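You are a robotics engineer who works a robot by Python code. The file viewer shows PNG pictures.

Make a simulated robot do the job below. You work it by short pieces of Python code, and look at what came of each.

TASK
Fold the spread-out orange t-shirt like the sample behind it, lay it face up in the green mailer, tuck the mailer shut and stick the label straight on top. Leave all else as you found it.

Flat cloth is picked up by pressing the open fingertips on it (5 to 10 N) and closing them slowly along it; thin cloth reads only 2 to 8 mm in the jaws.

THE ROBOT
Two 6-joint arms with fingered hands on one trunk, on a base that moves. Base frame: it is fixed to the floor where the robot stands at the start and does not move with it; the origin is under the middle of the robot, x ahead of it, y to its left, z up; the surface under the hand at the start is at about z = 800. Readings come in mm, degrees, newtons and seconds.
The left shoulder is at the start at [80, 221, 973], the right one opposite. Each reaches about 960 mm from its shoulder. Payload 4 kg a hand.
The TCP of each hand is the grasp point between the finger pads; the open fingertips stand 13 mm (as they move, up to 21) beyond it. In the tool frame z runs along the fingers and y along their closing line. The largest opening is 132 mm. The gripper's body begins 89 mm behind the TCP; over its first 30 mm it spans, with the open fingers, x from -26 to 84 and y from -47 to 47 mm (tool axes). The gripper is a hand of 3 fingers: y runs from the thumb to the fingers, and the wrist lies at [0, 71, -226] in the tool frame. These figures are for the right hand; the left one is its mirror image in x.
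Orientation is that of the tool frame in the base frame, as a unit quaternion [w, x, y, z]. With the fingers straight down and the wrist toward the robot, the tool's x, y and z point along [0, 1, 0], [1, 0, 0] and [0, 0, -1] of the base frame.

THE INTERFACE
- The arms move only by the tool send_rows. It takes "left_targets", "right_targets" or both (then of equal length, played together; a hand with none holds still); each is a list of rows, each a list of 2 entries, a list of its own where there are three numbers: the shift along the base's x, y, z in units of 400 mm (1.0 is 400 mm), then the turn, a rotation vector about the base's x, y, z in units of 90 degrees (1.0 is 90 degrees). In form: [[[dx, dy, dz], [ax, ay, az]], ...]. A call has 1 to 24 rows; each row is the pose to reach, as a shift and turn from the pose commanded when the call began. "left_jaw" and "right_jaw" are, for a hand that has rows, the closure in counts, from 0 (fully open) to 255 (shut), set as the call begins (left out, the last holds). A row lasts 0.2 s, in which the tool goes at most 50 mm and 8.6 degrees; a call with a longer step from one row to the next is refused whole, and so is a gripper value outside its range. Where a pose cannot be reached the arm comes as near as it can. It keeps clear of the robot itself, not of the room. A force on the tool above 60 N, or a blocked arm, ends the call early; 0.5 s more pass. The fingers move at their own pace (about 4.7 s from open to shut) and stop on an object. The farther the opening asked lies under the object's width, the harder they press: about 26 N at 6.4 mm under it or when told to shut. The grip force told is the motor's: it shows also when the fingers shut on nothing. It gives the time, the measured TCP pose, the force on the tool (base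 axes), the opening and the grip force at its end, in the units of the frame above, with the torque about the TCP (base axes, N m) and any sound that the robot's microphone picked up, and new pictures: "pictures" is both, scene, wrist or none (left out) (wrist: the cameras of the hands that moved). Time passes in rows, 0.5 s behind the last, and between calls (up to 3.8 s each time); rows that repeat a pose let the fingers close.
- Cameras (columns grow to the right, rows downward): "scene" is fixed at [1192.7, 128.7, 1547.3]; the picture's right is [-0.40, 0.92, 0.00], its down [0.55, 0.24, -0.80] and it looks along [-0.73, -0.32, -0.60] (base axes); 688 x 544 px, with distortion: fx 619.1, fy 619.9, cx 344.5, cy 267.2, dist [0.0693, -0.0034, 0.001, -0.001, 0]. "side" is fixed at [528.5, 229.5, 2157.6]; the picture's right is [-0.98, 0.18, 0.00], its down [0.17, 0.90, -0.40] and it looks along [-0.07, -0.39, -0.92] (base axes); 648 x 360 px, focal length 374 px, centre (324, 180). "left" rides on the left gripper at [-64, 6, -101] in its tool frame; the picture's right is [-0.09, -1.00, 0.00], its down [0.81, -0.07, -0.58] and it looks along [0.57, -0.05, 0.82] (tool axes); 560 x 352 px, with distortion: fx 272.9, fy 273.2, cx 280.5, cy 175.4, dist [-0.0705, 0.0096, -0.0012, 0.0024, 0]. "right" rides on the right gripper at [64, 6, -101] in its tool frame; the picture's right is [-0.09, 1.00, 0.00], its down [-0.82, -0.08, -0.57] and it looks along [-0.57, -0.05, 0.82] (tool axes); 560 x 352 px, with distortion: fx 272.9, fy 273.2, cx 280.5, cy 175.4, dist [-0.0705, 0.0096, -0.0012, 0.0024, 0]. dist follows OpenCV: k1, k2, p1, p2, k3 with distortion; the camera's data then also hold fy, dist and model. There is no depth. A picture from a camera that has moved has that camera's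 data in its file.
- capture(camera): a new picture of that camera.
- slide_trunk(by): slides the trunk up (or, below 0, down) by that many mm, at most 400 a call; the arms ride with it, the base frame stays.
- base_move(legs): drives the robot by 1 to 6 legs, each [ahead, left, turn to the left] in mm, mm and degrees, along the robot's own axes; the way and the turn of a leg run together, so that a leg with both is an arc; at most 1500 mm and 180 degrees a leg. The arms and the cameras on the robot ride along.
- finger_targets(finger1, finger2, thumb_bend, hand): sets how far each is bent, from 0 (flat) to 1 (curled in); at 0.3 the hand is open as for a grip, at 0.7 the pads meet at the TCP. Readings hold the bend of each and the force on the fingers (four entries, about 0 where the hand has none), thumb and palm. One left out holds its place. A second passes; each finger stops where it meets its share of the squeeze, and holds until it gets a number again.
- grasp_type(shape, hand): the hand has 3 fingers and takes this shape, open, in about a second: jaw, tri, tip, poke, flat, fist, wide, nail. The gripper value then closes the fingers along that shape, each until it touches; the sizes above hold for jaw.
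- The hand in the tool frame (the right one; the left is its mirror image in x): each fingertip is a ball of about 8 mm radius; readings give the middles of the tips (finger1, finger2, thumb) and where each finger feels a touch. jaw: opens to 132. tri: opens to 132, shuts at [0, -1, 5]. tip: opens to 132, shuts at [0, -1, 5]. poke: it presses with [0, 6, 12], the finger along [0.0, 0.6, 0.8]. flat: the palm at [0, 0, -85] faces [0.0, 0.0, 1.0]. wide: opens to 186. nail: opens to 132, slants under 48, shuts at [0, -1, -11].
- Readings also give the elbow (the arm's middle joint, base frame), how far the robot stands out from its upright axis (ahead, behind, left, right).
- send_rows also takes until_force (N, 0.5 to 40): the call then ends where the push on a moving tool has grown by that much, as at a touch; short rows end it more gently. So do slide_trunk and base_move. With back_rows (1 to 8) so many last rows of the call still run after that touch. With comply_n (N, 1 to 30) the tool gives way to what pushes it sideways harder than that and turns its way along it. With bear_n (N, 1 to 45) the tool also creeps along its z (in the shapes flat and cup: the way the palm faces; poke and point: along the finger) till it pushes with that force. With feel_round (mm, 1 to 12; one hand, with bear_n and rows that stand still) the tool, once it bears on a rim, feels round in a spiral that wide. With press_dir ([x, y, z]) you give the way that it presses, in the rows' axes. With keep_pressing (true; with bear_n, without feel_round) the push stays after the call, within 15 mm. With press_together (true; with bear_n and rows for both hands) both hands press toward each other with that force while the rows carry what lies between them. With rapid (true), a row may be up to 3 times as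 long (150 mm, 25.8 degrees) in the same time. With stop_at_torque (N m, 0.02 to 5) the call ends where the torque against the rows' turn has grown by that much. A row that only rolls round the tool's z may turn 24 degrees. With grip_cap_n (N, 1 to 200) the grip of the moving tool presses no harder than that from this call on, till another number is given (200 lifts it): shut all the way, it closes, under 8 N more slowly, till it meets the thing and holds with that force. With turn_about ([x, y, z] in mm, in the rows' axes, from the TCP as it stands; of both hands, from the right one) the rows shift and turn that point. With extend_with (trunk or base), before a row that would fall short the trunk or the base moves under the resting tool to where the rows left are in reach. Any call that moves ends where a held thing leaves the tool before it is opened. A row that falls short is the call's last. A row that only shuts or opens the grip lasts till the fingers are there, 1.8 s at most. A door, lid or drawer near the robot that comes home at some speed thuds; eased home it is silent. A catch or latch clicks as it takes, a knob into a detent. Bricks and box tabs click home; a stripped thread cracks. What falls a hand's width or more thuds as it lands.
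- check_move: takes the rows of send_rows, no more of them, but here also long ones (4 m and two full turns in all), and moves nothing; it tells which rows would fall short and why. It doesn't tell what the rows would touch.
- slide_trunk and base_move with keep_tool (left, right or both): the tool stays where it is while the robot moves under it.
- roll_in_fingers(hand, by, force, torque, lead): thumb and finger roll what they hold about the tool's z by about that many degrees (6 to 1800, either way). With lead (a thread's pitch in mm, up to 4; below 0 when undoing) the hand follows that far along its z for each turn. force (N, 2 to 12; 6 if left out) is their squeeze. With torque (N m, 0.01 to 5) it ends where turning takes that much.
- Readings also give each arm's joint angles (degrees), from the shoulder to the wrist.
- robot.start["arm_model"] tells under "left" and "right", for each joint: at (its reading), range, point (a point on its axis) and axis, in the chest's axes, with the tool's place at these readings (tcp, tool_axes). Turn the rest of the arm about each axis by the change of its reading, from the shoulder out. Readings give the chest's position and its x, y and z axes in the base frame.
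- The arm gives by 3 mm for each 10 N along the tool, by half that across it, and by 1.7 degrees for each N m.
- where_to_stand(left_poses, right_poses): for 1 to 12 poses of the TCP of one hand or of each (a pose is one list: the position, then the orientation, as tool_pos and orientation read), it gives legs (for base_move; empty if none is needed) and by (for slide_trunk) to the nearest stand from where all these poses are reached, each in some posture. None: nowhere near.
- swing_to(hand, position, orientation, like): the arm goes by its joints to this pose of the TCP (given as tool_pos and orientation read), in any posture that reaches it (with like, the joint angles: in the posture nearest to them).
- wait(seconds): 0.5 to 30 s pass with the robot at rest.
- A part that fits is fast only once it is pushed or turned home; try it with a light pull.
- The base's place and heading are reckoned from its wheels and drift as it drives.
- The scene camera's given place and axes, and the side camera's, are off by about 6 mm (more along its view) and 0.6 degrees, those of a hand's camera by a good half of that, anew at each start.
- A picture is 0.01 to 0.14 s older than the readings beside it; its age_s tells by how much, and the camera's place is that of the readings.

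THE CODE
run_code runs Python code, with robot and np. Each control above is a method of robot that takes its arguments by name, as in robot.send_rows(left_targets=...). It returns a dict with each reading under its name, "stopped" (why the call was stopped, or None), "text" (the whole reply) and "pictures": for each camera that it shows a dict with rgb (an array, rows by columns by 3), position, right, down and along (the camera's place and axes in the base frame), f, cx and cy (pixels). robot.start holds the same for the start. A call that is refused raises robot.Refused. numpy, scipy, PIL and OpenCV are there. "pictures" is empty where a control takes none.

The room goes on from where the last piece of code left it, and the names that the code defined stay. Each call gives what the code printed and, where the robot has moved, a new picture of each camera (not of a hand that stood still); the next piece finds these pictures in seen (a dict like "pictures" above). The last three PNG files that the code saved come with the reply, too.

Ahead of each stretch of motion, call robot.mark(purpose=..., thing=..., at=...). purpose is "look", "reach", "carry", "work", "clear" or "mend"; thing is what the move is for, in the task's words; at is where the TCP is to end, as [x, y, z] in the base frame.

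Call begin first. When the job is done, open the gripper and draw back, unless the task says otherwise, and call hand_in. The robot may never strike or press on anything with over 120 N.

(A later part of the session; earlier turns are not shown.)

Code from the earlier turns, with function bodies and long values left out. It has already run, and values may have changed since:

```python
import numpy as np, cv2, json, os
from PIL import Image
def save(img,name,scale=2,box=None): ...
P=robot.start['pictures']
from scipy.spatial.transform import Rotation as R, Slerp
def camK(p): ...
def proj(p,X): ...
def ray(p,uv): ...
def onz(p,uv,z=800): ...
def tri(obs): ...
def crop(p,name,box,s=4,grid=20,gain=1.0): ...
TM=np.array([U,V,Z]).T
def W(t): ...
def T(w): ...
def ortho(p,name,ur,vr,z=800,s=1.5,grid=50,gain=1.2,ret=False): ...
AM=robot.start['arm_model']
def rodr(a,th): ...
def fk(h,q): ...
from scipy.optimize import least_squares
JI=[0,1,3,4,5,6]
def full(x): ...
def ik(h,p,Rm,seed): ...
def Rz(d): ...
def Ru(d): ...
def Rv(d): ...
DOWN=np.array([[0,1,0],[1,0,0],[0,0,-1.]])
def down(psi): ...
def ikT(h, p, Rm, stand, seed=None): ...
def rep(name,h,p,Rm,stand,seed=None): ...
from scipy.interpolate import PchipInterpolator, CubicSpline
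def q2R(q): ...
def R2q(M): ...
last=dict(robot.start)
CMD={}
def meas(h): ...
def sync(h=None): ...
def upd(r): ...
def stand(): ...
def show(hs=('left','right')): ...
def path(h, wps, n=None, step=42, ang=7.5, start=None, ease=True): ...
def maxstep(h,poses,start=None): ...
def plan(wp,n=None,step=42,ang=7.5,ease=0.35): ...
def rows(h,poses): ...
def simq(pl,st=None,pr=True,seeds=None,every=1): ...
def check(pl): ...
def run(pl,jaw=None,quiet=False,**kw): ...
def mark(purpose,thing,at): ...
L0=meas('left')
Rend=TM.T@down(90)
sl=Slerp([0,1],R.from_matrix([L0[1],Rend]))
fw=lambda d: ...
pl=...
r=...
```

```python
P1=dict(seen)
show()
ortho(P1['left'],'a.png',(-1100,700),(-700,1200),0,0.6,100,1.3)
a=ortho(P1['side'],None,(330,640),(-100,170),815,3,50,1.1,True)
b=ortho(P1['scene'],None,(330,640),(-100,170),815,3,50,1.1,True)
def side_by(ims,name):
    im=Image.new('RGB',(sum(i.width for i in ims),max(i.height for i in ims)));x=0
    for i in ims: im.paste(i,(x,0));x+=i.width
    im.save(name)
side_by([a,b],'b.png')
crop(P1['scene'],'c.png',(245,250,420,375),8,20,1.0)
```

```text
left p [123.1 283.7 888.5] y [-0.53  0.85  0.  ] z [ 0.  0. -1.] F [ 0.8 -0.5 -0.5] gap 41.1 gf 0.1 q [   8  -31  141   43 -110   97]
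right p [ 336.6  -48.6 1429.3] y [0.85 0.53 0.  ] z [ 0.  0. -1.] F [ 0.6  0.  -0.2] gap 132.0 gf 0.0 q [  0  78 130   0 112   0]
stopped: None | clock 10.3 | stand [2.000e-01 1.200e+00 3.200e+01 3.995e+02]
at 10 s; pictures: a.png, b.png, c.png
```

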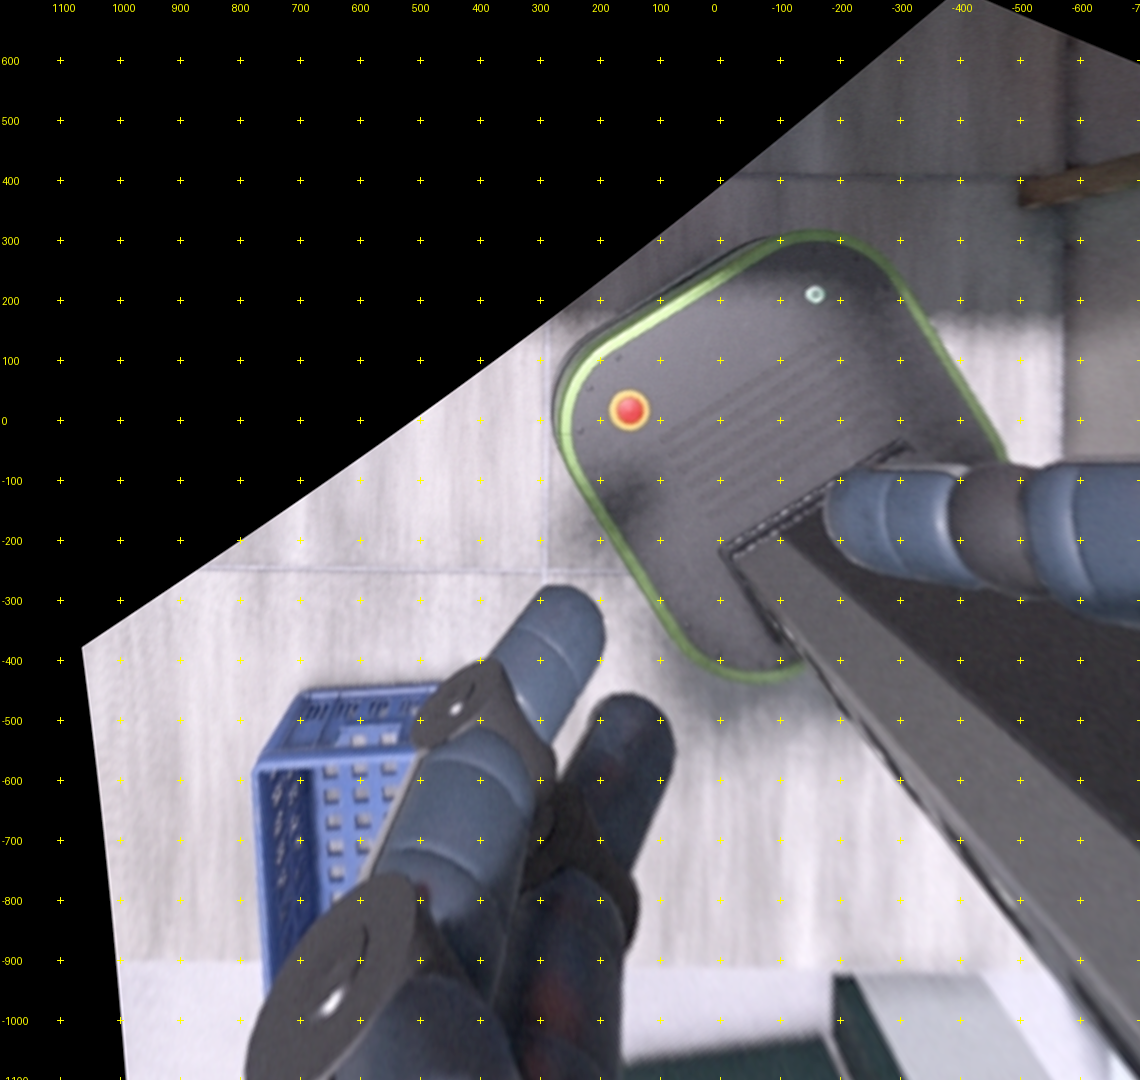

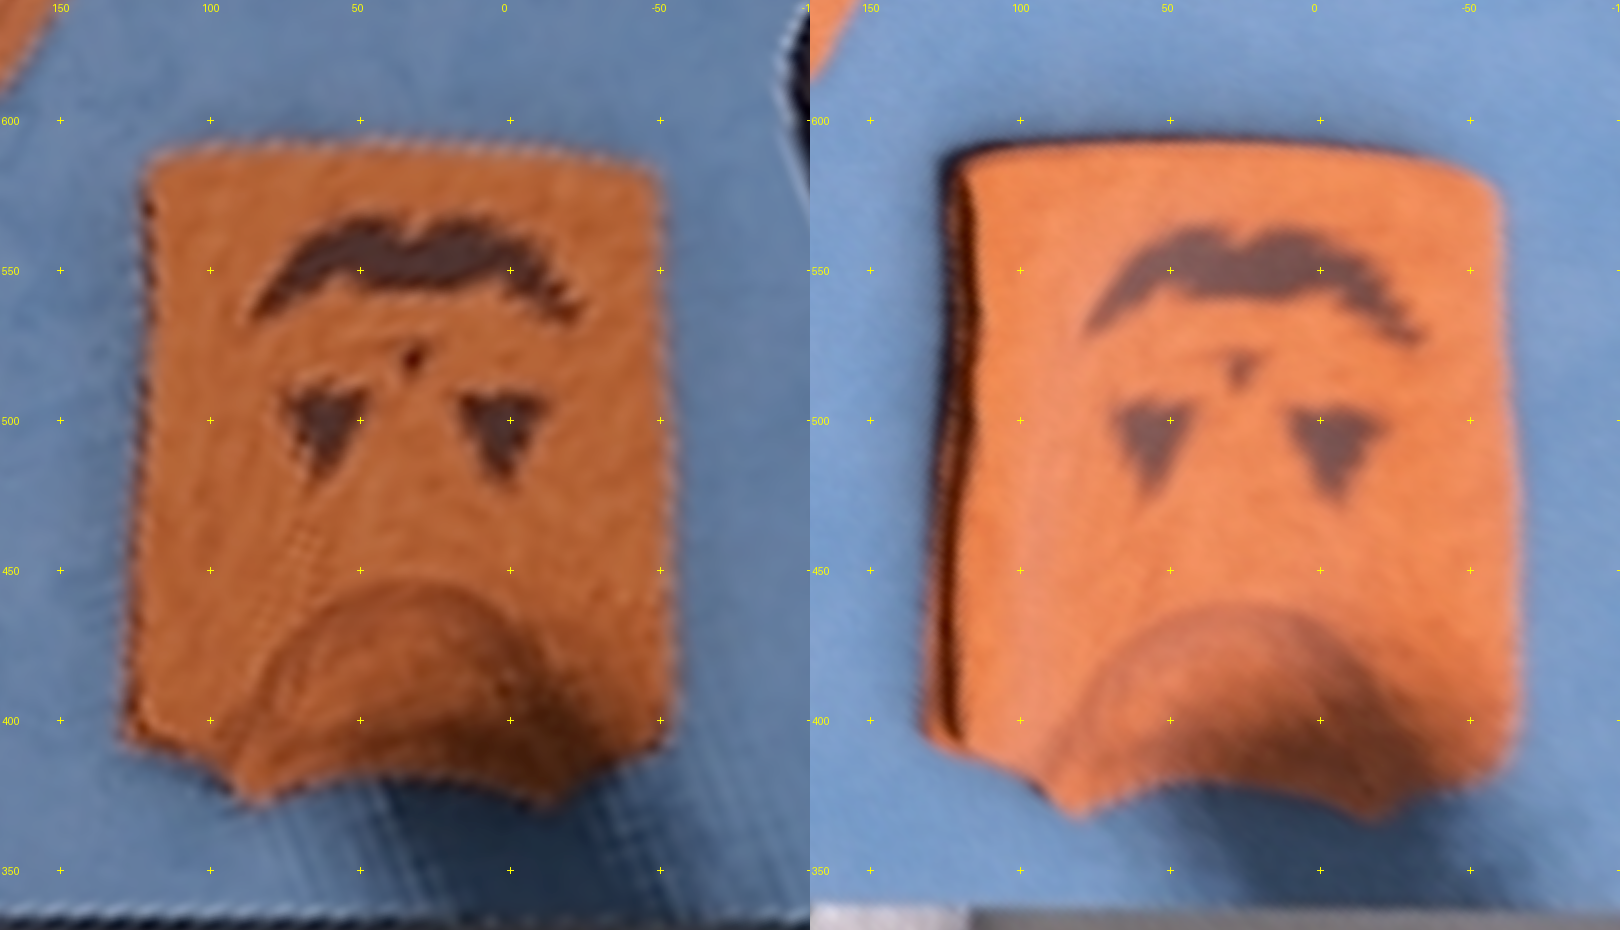

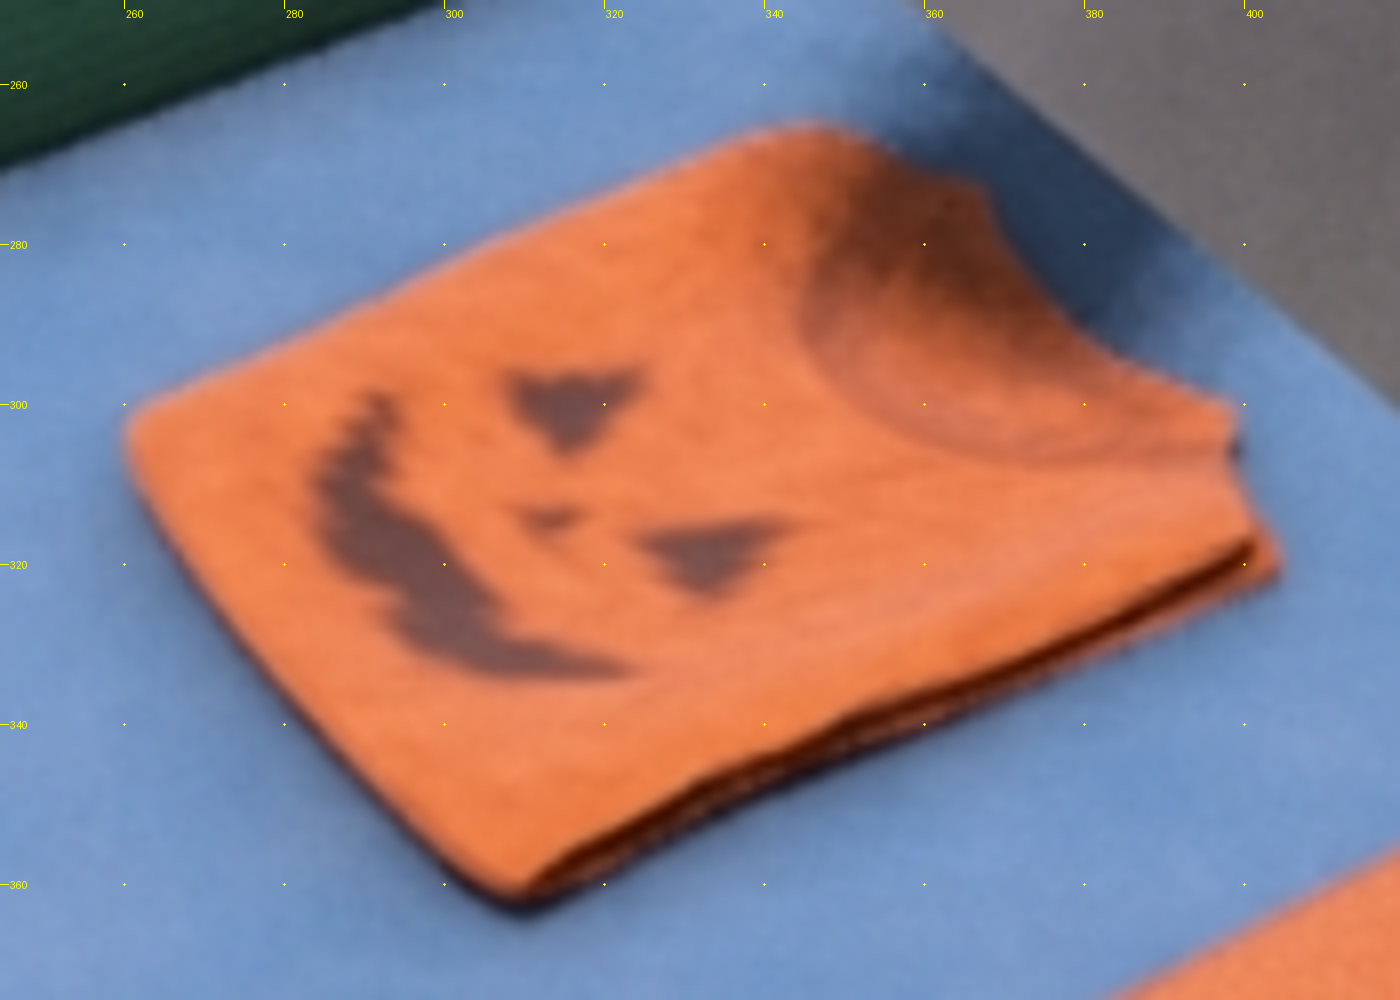

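```python
def leg_to(u,v,hd):
    s=stand(); dth=hd-s[2]; d=np.array([u-s[0],v-s[1],0])
    b=Rz(-(s[2]+dth/2))@d/np.sinc(np.radians(dth/2)/np.pi)
    return [float(b[0]),float(b[1]),float(dth)]
lg=leg_to(130,340,0); print(lg)
mark('reach','orange t-shirt',(385,515,888))
r=upd(robot.base_move(legs=[lg])); sync(); show(); print(last['robot x, y, heading'])
```

```text
[221.06205440047043, 293.7238085861448, -32.0]
left p [380.4 516.1 889.6] y [-0.01  1.    0.  ] z [ 0.  0. -1.] F [-0.1 -0.6 -0.4] gap 41.1 gf 0.1 q [   8  -31  141   43 -110   97]
right p [ 387.6  121.5 1430.1] y [1.   0.01 0.  ] z [ 0.  0. -1.] F [ 0.3 -0.1 -0.1] gap 132.0 gf 0.1 q [  0  78 130   0 112   0]
stopped: None | clock 13.5 | stand [127.2 339.4   0.4 399.5]
[285.8, 220.2, -31.7]
at 13 s; pictures: scene, right, left, side
```

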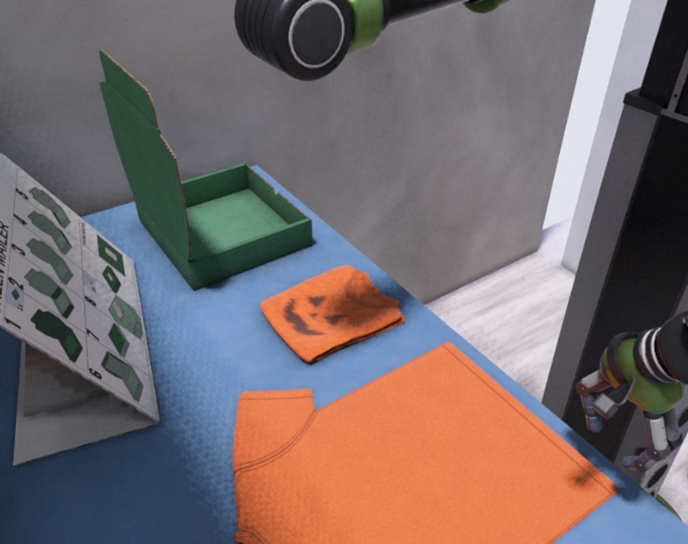

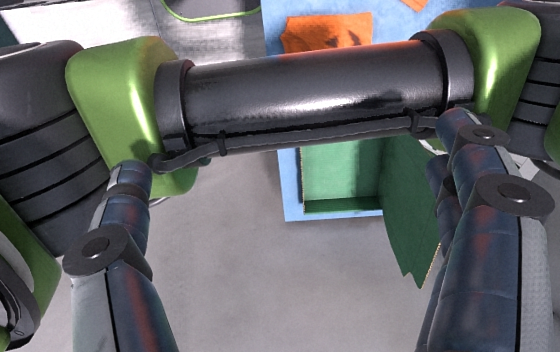

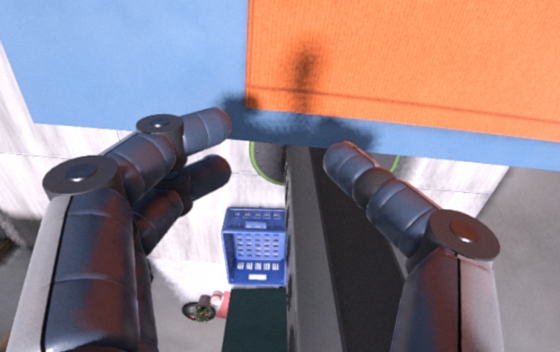

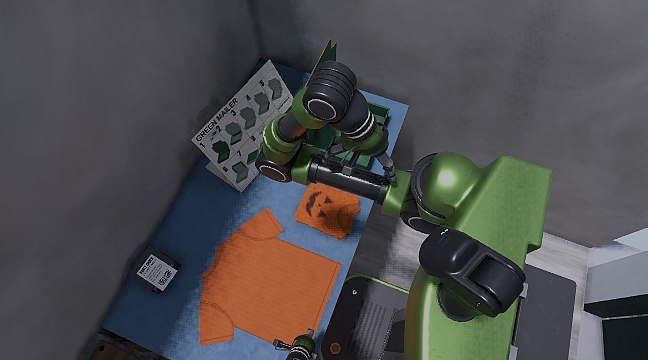

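```python
P2=dict(seen)
def fkT(h,q,st=None):
    st=st or stand(); Rb=Rz(st[2]); c=np.array([st[0],st[1],976.7+st[3]])+Rb@[1.7,0,0]
    p,M,pts=fk(h,q); return Rb@p+c,Rb@M,pts@Rb.T+c
A=np.array(last['right_joint angles'],float)
B=rep('B','right',(655,578,890),down(-90),stand())
def dev(qa,qb,n=15):
    ps=np.array([fkT('right',qa+(qb-qa)*s)[0] for s in np.linspace(0,1,n)])
    d=ps[-1]-ps[0]; t=np.clip((ps-ps[0])@d/(d@d),0,1)
    return np.linalg.norm(ps-ps[0]-np.outer(t,d),axis=1).max(), np.linalg.norm(np.diff(ps,axis=0),axis=1).sum(), ps
print(dev(A,B)[:2])
from scipy.optimize import minimize
pB,MB,_=fkT('right',B)
def cost(x):
    q=full(x); d,l,ps=dev(A,q,9); p,M,pts=fkT('right',q)
    c=l+np.linalg.norm(p-pB)+3*np.degrees(R.from_matrix(M@MB.T).magnitude())
    c+=20*max(0,d-180)+20*max(0,x[4]+20)+10*max(0,1000-p[2])+10*max(0,p[1]-330)+10*max(0,p[0]-780)+10*max(0,1020-pts[5][2])
    return c
best=None
for x0 in([-20,-10,110,0,-20,0],[-20,0,90,30,-25,60],[-15,10,80,-30,-25,90]):
    s=minimize(cost,x0,method='Powell',options=dict(maxfev=900,xtol=.5))
    q=full(s.x); d,l,ps=dev(A,q); p,M,pts=fkT('right',q)
    print(s.x.round(),round(s.fun),round(d),round(l),p.round(),M[:,2].round(2),M[:,1].round(2))
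    if best is None or s.fun<best[0]: best=(s.fun,q)
ortho(P2['left'],'a.png',(300,480),(420,640),803,4,20,1.0)
```

```text
B         r q [-41  35  65  30 -74 130] err 0 marg 41 elb [ 396  282 1090] wr [ 655  507 1116]
(np.float64(530.9956965034353), np.float64(1731.0725377876122))
[ -97. -145.  210.  -67.  -20. -115.] 1249 180 557 [ 254.  301. 1294.] [ 0.22  0.29 -0.93] [-0.07 -0.95 -0.31]
[ -24.   30.  145. -320.  -33.  101.] 1904 179 836 [ 621.  330. 1562.] [0.84 0.22 0.5 ] [ 0.53 -0.55 -0.64]
[-49. -63. 164.  19. -20.  92.] 1346 113 677 [ 414.  265. 1137.] [ 0.91  0.26 -0.33] [ 0.21 -0.96 -0.18]
at 13 s; pictures: a.png
```

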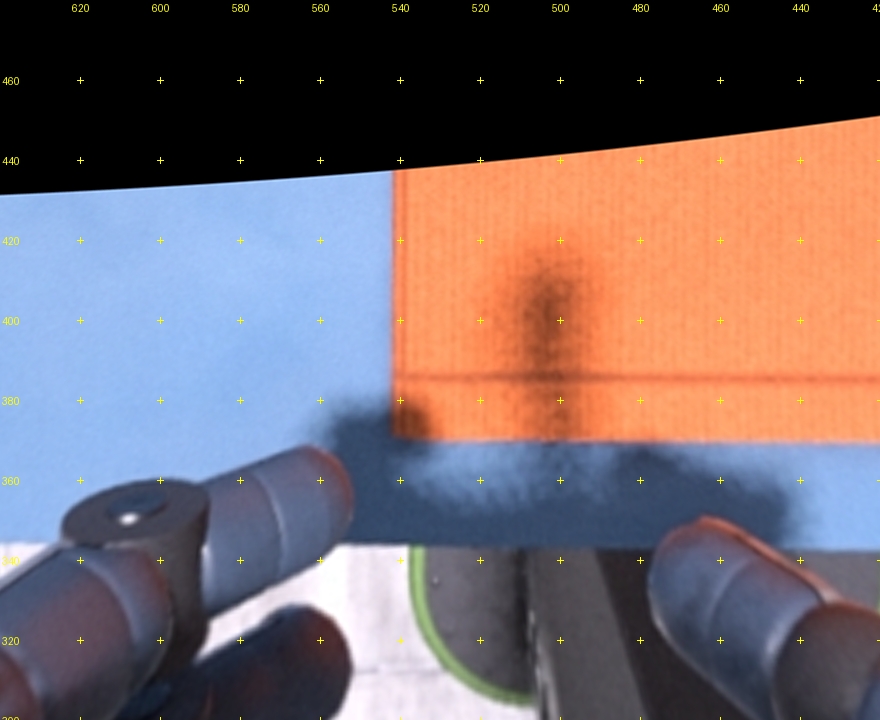

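```python
bd=[(-45,10),(-35,40),(60,135),(-30,60),(-70,-20),(-20,130)]
best=None
for x0 in([-20,-10,110,0,-20,0],[-20,-20,120,20,-25,60],[-35,-30,130,20,-25,90]):
    s=minimize(cost,x0,method='Powell',bounds=bd,options=dict(maxfev=900,xtol=.5))
    q=full(s.x); d,l,ps=dev(A,q); p,M,pts=fkT('right',q)
    print(s.x.round(),round(s.fun),round(d),round(l),p.round(),M[:,2].round(2),M[:,1].round(2))
    if best is None or s.fun<best[0]: best=(s.fun,q)
for x in([-20,-20,115,10,-25,20],[-20,-25,120,15,-25,30],[-25,-25,120,15,-25,50],[-15,-25,120,15,-30,10]):
    q=full(x); d,l,ps=dev(A,q); p,M,pts=fkT('right',q); print(x,round(cost(np.array(x,float))),round(d),round(l),p.round(),M[:,2].round(2),M[:,1].round(2),'cam',(M@[-.57,-.05,.82]).round(2),pts[3].round())
```

```text
[-29. -26. 127.  58. -20.  -3.] 1478 184 794 [ 599.  329. 1110.] [0.9  0.19 0.4 ] [-0.01 -0.89  0.46]
[-33. -23. 132.  24. -20.  61.] 1428 182 811 [ 620.  320. 1107.] [1.   0.03 0.09] [ 0.02 -1.    0.07]
[-42. -31. 135. -13. -20.  94.] 1415 182 805 [ 569.  308. 1074.] [ 1.   -0.02  0.04] [-0.03 -0.98  0.18]
[-20, -20, 115, 10, -25, 20] 2427 216 909 [ 674.  262. 1001.] [0.96 0.08 0.27] [-0.19 -0.52  0.84] cam [ 0.92 -0.39 -0.1 ] [ 122.   87. 1007.]
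[-20, -25, 120, 15, -25, 30] 2148 207 890 [646. 241. 999.] [ 0.98 -0.02  0.18] [-0.14 -0.69  0.71] cam [ 0.88 -0.39 -0.28] [  92.   76. 1016.]
[-25, -25, 120, 15, -25, 50] 2609 219 929 [636. 259. 974.] [ 1.   -0.07  0.  ] [-0.06 -0.86  0.51] cam [ 0.8  -0.3  -0.52] [  96.   66. 1016.]
[-15, -25, 120, 15, -30, 10] 2323 212 906 [650. 233. 996.] [0.97 0.11 0.22] [-0.15 -0.44  0.89] cam [ 0.91 -0.4  -0.1 ] [  89.   86. 1016.]
at 13 s; pictures: none, as the robot has not moved
```

```python
qM=full([-33,-23,132,24,-22,58])
d,l,ps=dev(A,qM); print(round(d),ps.round()[::2])
p,M,_=fkT('right',qM)
mark('reach','orange t-shirt (left sleeve)',p)
r=upd(robot.swing_to(hand='right',position=W(p).tolist(),orientation=R2q(TM@M),like=qM.tolist())); sync(); show()
```

```text
185 [[ 384.  122. 1427.]
 [ 334.  106. 1433.]
 [ 333.   87. 1477.]
 [ 393.   88. 1520.]
 [ 498.  123. 1517.]
 [ 601.  191. 1441.]
 [ 652.  270. 1291.]
 [ 618.  323. 1100.]]
Traceback (most recent call last):
  File "code14", line 6, in <module>
    r=upd(robot.swing_to(hand='right',position=W(p).tolist(),orientation=R2q(TM@M),like=qM.tolist())); sync(); show()
          ~~~~~~~~~~~~~~^^^^^^^^^^^^^^^^^^^^^^^^^^^^^^^^^^^^^^^^^^^^^^^^^^^^^^^^^^^^^^^^^^^^^^^^^^^^
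Refused: it found no way there; nothing moved
at 13 s; pictures: scene, side
```

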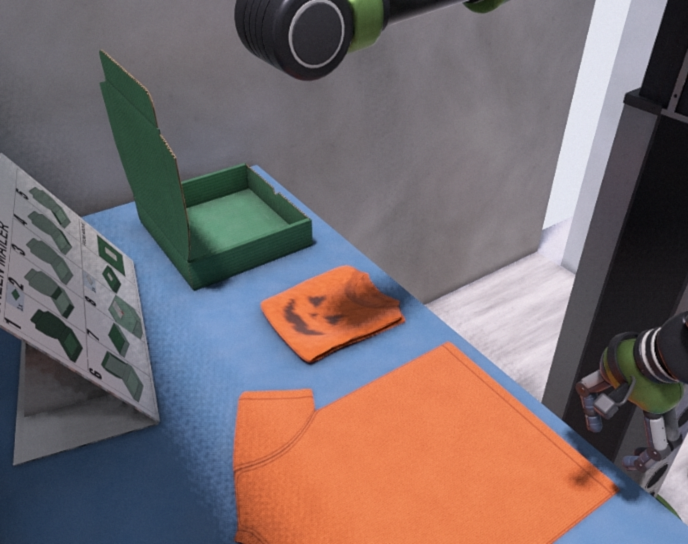

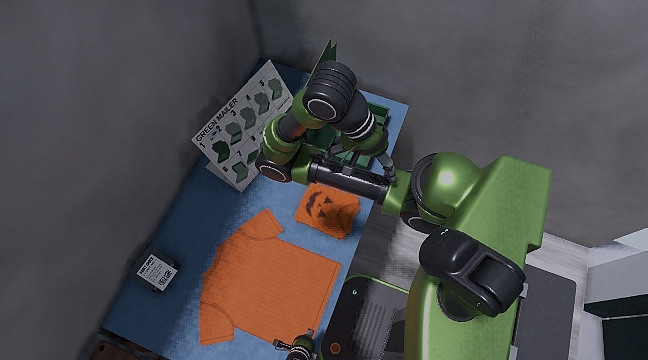

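```python
def jpath(h,Qs,n=None,st=None):
    Qs=np.array([np.array(last[h+'_joint angles'],float)]+[full(x) if len(x)==6 else np.array(x,float) for x in Qs])
    t=np.r_[0,np.cumsum(np.linalg.norm(np.diff(Qs,axis=0),axis=1))];t/=t[-1]
    f=PchipInterpolator(t,Qs); ss=np.linspace(0,1,400)
    ps=[fkT(h,f(s),st)[:2] for s in ss]
    dp=CMD[h][0]-ps[0][0]; dR=R.from_matrix(CMD[h][1]@ps[0][1].T).as_rotvec()
    ps=[(p+dp*(1-s),R.from_rotvec(dR*(1-s)).as_matrix()@M) for (p,M),s in zip(ps,ss)]
    c=np.r_[0,np.cumsum([max(np.linalg.norm(b[0]-a[0])/47,np.degrees(R.from_matrix(b[1]@a[1].T).magnitude())/7.9) for a,b in zip(ps[:-1],ps[1:])])]
    N=n or int(np.ceil(c[-1])); idx=[int(np.argmin(abs(c-c[-1]*k/N))) for k in range(1,N+1)]
    return [ps[i] for i in idx],[f(ss[i]) for i in idx]
poses,qs=jpath('right',[(-4,55,118,0,65,0),(-10,28,112,0,15,0),(-14,18,108,0,-15,3),(-24,8,100,8,-45,30),(-35,18,84,22,-66,85),B])
print(len(poses),maxstep('right',poses))
for i,((p,M),q) in enumerate(zip(poses,qs)):
    if i%2==0 or i==len(poses)-1: print(i,p.round(),q[JI].round(),'cam',(M@[-.57,-.05,.82]).round(2))
check({'right':poses[:24]})
```

```text
49 1.030628419840981
0 [ 374.  122. 1436.] [ -1.  76. 128.  -0. 107.   0.] cam [-0.16 -0.57 -0.81]
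2 [ 355.  123. 1454.] [ -1.  72. 126.  -0.  99.   0.] cam [-0.36 -0.58 -0.73]
4 [ 346.  124. 1480.] [ -2.  68. 123.  -0.  90.   0.] cam [-0.53 -0.59 -0.61]
6 [ 349.  126. 1512.] [ -3.  63. 121.  -0.  81.   0.] cam [-0.67 -0.61 -0.43]
8 [ 363.  129. 1543.] [ -3.  59. 119.  -0.  72.   0.] cam [-0.75 -0.62 -0.23]
10 [ 392.  134. 1571.] [ -4.  54. 118.   0.  63.   0.] cam [-0.77 -0.63 -0.01]
12 [ 433.  141. 1591.] [ -5.  49. 116.   0.  53.   0.] cam [-0.73 -0.64  0.22]
14 [ 484.  151. 1599.] [ -6.  43. 115.   0.  44.   0.] cam [-0.63 -0.65  0.42]
16 [ 542.  165. 1593.] [ -7.  38. 114.   0.  35.   0.] cam [-0.48 -0.64  0.6 ]
18 [ 603.  181. 1573.] [ -9.  33. 113.   0.  26.   0.] cam [-0.29 -0.62  0.72]
20 [ 667.  202. 1538.] [-10.  28. 112.   0.  15.   0.] cam [-0.07 -0.59  0.8 ]
22 [ 724.  223. 1493.] [-11.  24. 111.   0.   5.   0.] cam [ 0.16 -0.55  0.82]
24 [ 778.  247. 1430.] [-13.  21. 109.   0.  -6.   2.] cam [ 0.4  -0.51  0.76]
26 [ 817.  272. 1353.] [-14.  18. 108.   0. -16.   3.] cam [ 0.61 -0.46  0.64]
28 [ 838.  298. 1268.] [-17.  14. 106.   1. -25.   8.] cam [ 0.79 -0.42  0.45]
30 [ 842.  323. 1181.] [-19.  11. 104.   3. -33.  15.] cam [ 0.9  -0.39  0.2 ]
32 [ 833.  345. 1101.] [-22.   9. 102.   6. -40.  23.] cam [ 0.93 -0.36 -0.07]
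34 [ 819.  368. 1030.] [-25.   8.  99.   9. -47.  32.] cam [ 0.88 -0.33 -0.33]
36 [803. 393. 975.] [-27.   9.  96.  12. -52.  44.] cam [ 0.77 -0.3  -0.57]
38 [784. 420. 933.] [-30.  11.  93.  15. -58.  57.] cam [ 0.59 -0.26 -0.77]
40 [761. 449. 899.] [-33.  14.  89.  19. -62.  70.] cam [ 0.36 -0.21 -0.91]
42 [733. 476. 874.] [-35.  18.  84.  22. -66.  85.] cam [ 0.11 -0.16 -0.98]
44 [703. 505. 859.] [-37.  22.  79.  25. -69.  99.] cam [-0.14 -0.11 -0.98]
46 [676. 540. 865.] [-39.  28.  72.  28. -72. 114.] cam [-0.38 -0.04 -0.93]
48 [655. 578. 890.] [-41.  35.  65.  30. -74. 130.] cam [-0.57  0.05 -0.82]
right hand would fall short: row 2, 3, 4, 5, 6, 7, 8, 24 (row 2: the arm would meet the robot's body; short by 7.0 mm and 4.0 degrees; another posture of the arm reaches the last pose; with extend_with the robot looks for a place from which the rows are in reach)
right fingertips at the last pose, as now bent (base frame): [[699.0, -164.0, 1476.0], [691.0, -187.0, 1476.0], [835.0, -224.0, 1454.0]]
at 13 s; pictures: scene, side
```

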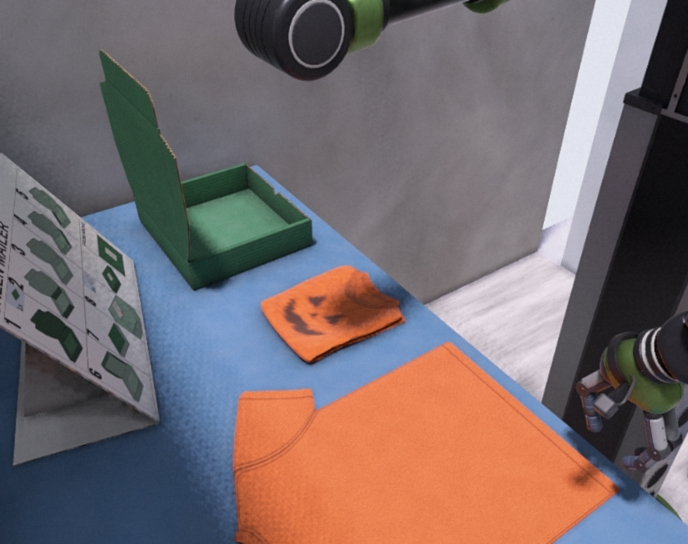

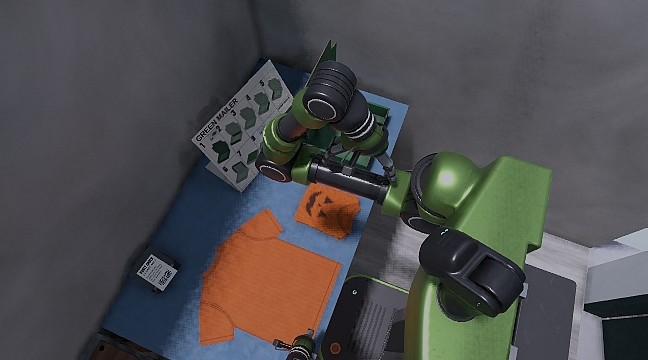

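```python
for W0 in ([(-2,68,112,0,100,0),(-6,48,100,0,62,0),(-11,24,100,0,14,0),(-14,14,100,0,-14,0),(-24,8,100,8,-45,30),(-35,24,80,22,-66,85),B],):
    poses,qs=jpath('right',W0)
    print(len(poses),maxstep('right',poses))
    for i,((p,M),q) in enumerate(zip(poses,qs)):
        if i%2==0 or i==len(poses)-1: print(i,p.round(),q[JI].round(),'cam',(M@[-.57,-.05,.82]).round(2))
    check({'right':poses[:24]})
    check({'right':poses[0:16:4]+poses[16:36]})
```

```text
50 1.0110930702588716
0 [ 390.  122. 1441.] [ -1.  76. 126.  -0. 110.   0.] cam [-0.16 -0.57 -0.81]
2 [ 398.  124. 1463.] [ -1.  73. 118.  -0. 106.   0.] cam [-0.35 -0.58 -0.73]
4 [ 409.  127. 1483.] [ -2.  68. 112.  -0. 101.   0.] cam [-0.53 -0.59 -0.61]
6 [ 422.  130. 1504.] [ -3.  64. 108.   0.  94.   0.] cam [-0.66 -0.61 -0.44]
8 [ 443.  135. 1527.] [ -4.  60. 105.   0.  86.   0.] cam [-0.75 -0.62 -0.24]
10 [ 473.  141. 1548.] [ -4.  55. 102.   0.  77.   0.] cam [-0.77 -0.64 -0.02]
12 [ 513.  150. 1563.] [ -5.  51. 100.   0.  68.   0.] cam [-0.73 -0.65  0.21]
14 [ 554.  160. 1567.] [ -6.  46. 100.   0.  58.   0.] cam [-0.64 -0.65  0.41]
16 [ 604.  173. 1558.] [ -7.  40. 100.   0.  48.   0.] cam [-0.49 -0.64  0.59]
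18 [ 658.  190. 1534.] [ -9.  35. 100.   0.  37.   0.] cam [-0.3  -0.62  0.72]
20 [ 709.  207. 1497.] [-10.  30. 100.   0.  27.   0.] cam [-0.09 -0.6   0.8 ]
22 [ 758.  227. 1446.] [-11.  25. 100.   0.  17.   0.] cam [ 0.14 -0.55  0.82]
24 [ 800.  247. 1381.] [-12.  21. 100.   0.   5.   0.] cam [ 0.36 -0.5   0.78]
26 [ 831.  266. 1305.] [-13.  16. 100.   0.  -6.   0.] cam [ 0.57 -0.45  0.69]
28 [ 847.  291. 1227.] [-15.  13. 100.   0. -18.   1.] cam [ 0.75 -0.39  0.53]
30 [ 849.  314. 1161.] [-17.  11. 100.   2. -28.   7.] cam [ 0.87 -0.38  0.31]
32 [ 840.  336. 1103.] [-20.   9. 100.   4. -36.  17.] cam [ 0.93 -0.37  0.04]
34 [ 826.  357. 1054.] [-23.   8. 100.   7. -44.  28.] cam [ 0.91 -0.34 -0.22]
36 [ 812.  386. 1011.] [-27.   9.  99.  11. -51.  40.] cam [ 0.82 -0.3  -0.48]
38 [805. 418. 975.] [-29.  13.  94.  14. -56.  52.] cam [ 0.68 -0.26 -0.68]
40 [795. 454. 941.] [-32.  17.  88.  17. -61.  66.] cam [ 0.48 -0.21 -0.85]
42 [776. 488. 916.] [-34.  22.  82.  21. -65.  79.] cam [ 0.24 -0.16 -0.96]
44 [747. 516. 898.] [-36.  26.  77.  24. -68.  93.] cam [-0.   -0.11 -0.99]
46 [711. 542. 888.] [-38.  30.  72.  27. -71. 107.] cam [-0.25 -0.06 -0.97]
48 [673. 567. 887.] [-40.  34.  67.  29. -73. 122.] cam [-0.48  0.01 -0.88]
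49 [655. 578. 890.] [-41.  35.  65.  30. -74. 130.] cam [-0.57  0.05 -0.82]
right hand would fall short: row 24 (row 24: the arm is stretched; short by 35.0 mm and 297.0 degrees; another posture of the arm reaches the last pose; with extend_with the robot looks for a place from which the rows are in reach)
right fingertips at the last pose, as now bent (base frame): [[723.0, -175.0, 1426.0], [715.0, -198.0, 1426.0], [858.0, -238.0, 1408.0]]
right hand would fall short: row 12 (row 12: the arm is stretched; short by 35.0 mm and 297.0 degrees; another posture of the arm reaches the last pose; with extend_with the robot looks for a place from which the rows are in reach)
right fingertips at the last pose, as now bent (base frame): [[876.0, -151.0, 1097.0], [869.0, -168.0, 1082.0], [915.0, -79.0, 971.0]]
at 13 s; pictures: scene, side
```

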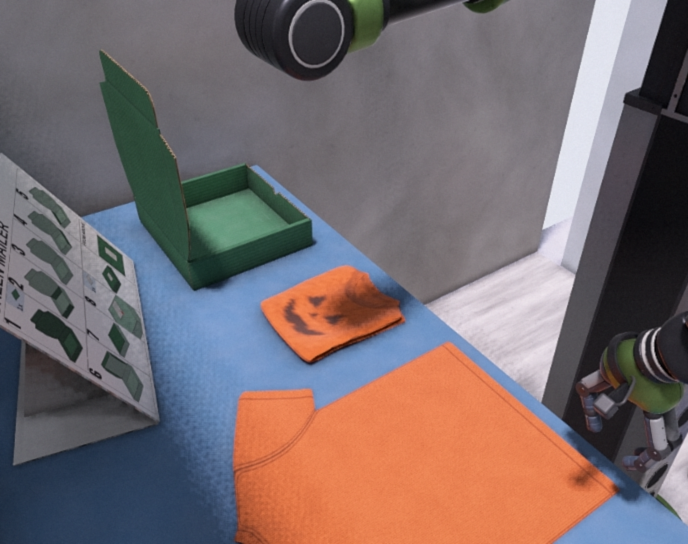

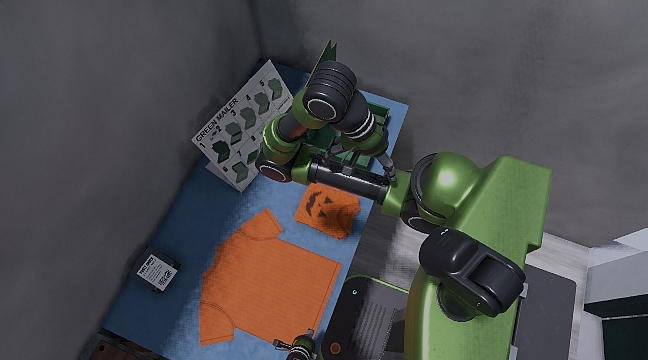

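```python
def camat(h,p,M):
    s=1 if h=='right' else -1; c=dict(P['right'])
    Rm=q2R(robot.start['right_orientation'])
    loc={k:Rm.T@P['right'][k] for k in('right','down','along')}; pos=np.array([64.,6,-101])
    if h=='left':
        loc={k:v*[-1,1,1] for k,v in loc.items()}; loc['right']=-loc['right']; pos=pos*[-1,1,1]
    c.update({k:W(M@v) for k,v in loc.items()}); c['position']=W(p+M@pos); return c
poses,qs=jpath('right',[(-2,68,112,0,100,0),(-6,48,100,0,62,0),(-11,22,102,0,14,0),(-15,8,106,0,-14,0),(-26,-2,112,8,-45,32),(-36,16,90,22,-68,88),B],n=52)
print(maxstep('right',poses),min(p[2] for p,_ in poses))
for i in range(30,46):
    c=camat('right',*poses[i]); print(i,poses[i][0].round(),proj(c,W([[900,480,870],[1000,480,870],[800,-200,850],[880,0,900]])).round().tolist())
```

```text
1.015454684277238 877.3324989774533
30 [ 799.  302. 1187.] [[-10000.0, -10000.0], [-10000.0, -10000.0], [-10000.0, -10000.0], [-10000.0, -10000.0]]
31 [ 793.  312. 1159.] [[-10000.0, -10000.0], [-10000.0, -10000.0], [-10000.0, -10000.0], [155.0, 565.0]]
32 [ 785.  320. 1135.] [[-10000.0, -10000.0], [-135.0, 134.0], [-10000.0, -10000.0], [210.0, 501.0]]
33 [ 778.  328. 1113.] [[-161.0, 151.0], [-38.0, 136.0], [323.0, 605.0], [257.0, 455.0]]
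34 [ 770.  336. 1091.] [[-55.0, 151.0], [27.0, 132.0], [359.0, 549.0], [297.0, 418.0]]
35 [ 761.  344. 1069.] [[18.0, 144.0], [80.0, 124.0], [396.0, 504.0], [336.0, 384.0]]
36 [ 753.  354. 1049.] [[72.0, 134.0], [123.0, 112.0], [430.0, 469.0], [373.0, 356.0]]
37 [ 748.  364. 1029.] [[114.0, 122.0], [158.0, 98.0], [464.0, 441.0], [408.0, 332.0]]
38 [ 745.  377. 1006.] [[154.0, 105.0], [192.0, 78.0], [505.0, 414.0], [450.0, 308.0]]
39 [742. 391. 985.] [[186.0, 86.0], [221.0, 55.0], [544.0, 392.0], [491.0, 287.0]]
40 [740. 405. 965.] [[215.0, 65.0], [248.0, 29.0], [586.0, 371.0], [536.0, 266.0]]
41 [737. 421. 946.] [[243.0, 40.0], [274.0, -3.0], [632.0, 352.0], [585.0, 245.0]]
42 [733. 436. 930.] [[270.0, 11.0], [299.0, -40.0], [684.0, 333.0], [640.0, 223.0]]
43 [729. 451. 915.] [[296.0, -22.0], [325.0, -85.0], [-10000.0, -10000.0], [707.0, 198.0]]
44 [722. 467. 902.] [[326.0, -65.0], [354.0, -147.0], [-10000.0, -10000.0], [-10000.0, -10000.0]]
45 [714. 483. 893.] [[356.0, -118.0], [386.0, -230.0], [-10000.0, -10000.0], [-10000.0, -10000.0]]
at 13 s; pictures: none, as the robot has not moved
```

```python
poses,qs=jpath('right',[(-2,68,112,0,100,0),(-6,48,100,0,62,0),(-11,22,102,0,14,0),(-15,8,106,0,-14,0),(-26,-2,112,8,-45,32),(-36,19,88,22,-68,88),B],n=54)
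print(maxstep('right',poses),min(p[2] for p,_ in poses))
assert maxstep('right',poses)<=1.01
mark('reach','orange t-shirt (left sleeve)',poses[-1][0])
r=run({'right':poses[:20]},jaw={'right':175})
if not r['stopped']:
    r=run({'right':poses[20:41]},pictures='wrist'); Vlab=r['pictures']['right']
    q=last['right_joint angles']
    if not r['stopped'] and q[5]<0 and abs(q[4])<60:
        r=run({'right':poses[41:]})
    crop(Vlab,'a.png',(0,0,560,352),2.5,0,1.3)
```

```text
0.948972361192311 887.4859640496447
right p [ 642.4  185.4 1538.2] y [-0.81 -0.12 -0.58] z [-0.57 -0.09  0.81] F [ 0.5  0.1 -0.3] gap 40.5 gf 0.1 q [ -8  35 101   0  39   0]
stopped: None | clock 18.9 | stand [127.7 339.9   0.4 399.5]
right p [746.8 385.7 998.2] y [ 0.19 -0.73  0.66] z [ 0.98  0.11 -0.16] F [-1.8  2.4 -1.8] gap 40.5 gf 0.1 q [-30   1 108  12 -54  48]
stopped: None | clock 24.3 | stand [126.8 340.2   0.4 399.5]
right p [653.8 578.5 889.6] y [-0. -1.  0.] z [-0. -0. -1.] F [ 0.5 -0.5  0.3] gap 40.5 gf 0.0 q [-41  35  66  30 -74 130]
stopped: None | clock 27.5 | stand [127.4 341.2   0.4 399.5]
at 28 s; pictures: scene, right, side, a.png
```

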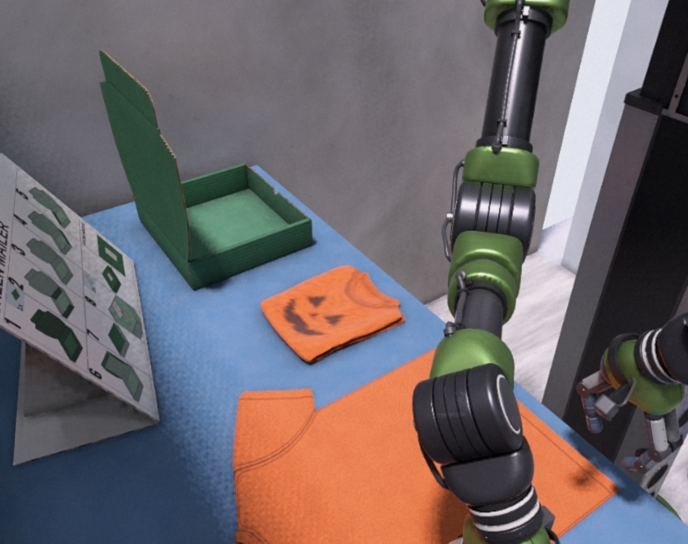

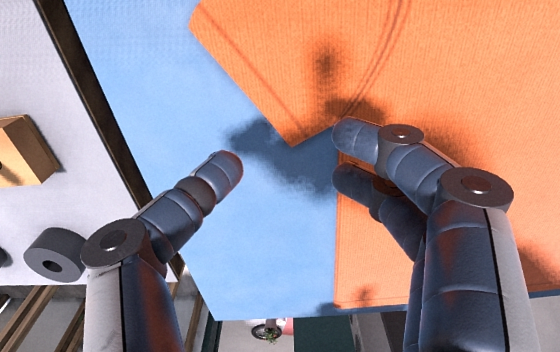

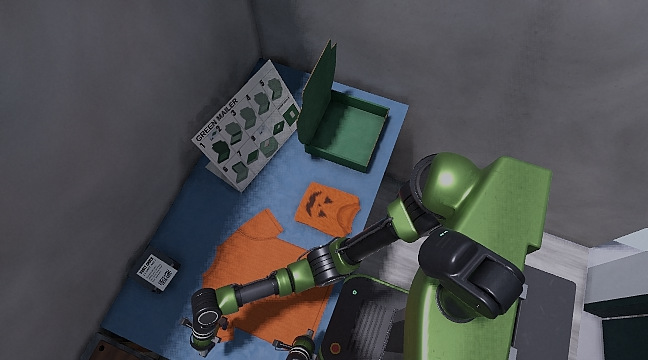

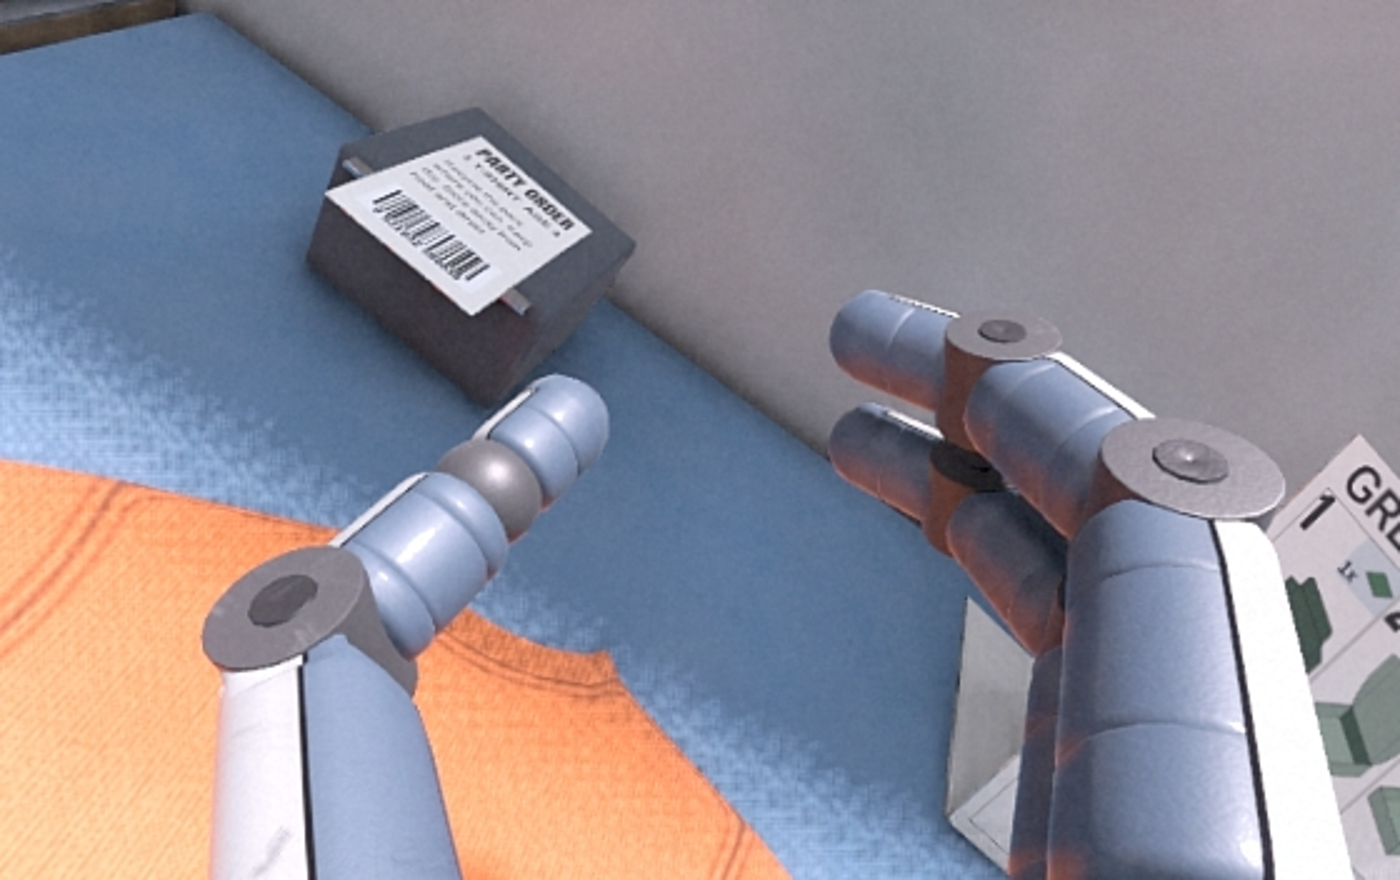

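```python
P3=dict(seen)
ortho(P3['right'],'a.png',(340,760),(440,720),803,3,20,1.0)
crop(Vlab,'b.png',(110,30,270,170),8,10,1.3)
ortho(Vlab,'c.png',(700,1100),(150,720),803,2,50,1.2)
```

```text
at 28 s; pictures: a.png, b.png, c.png
```

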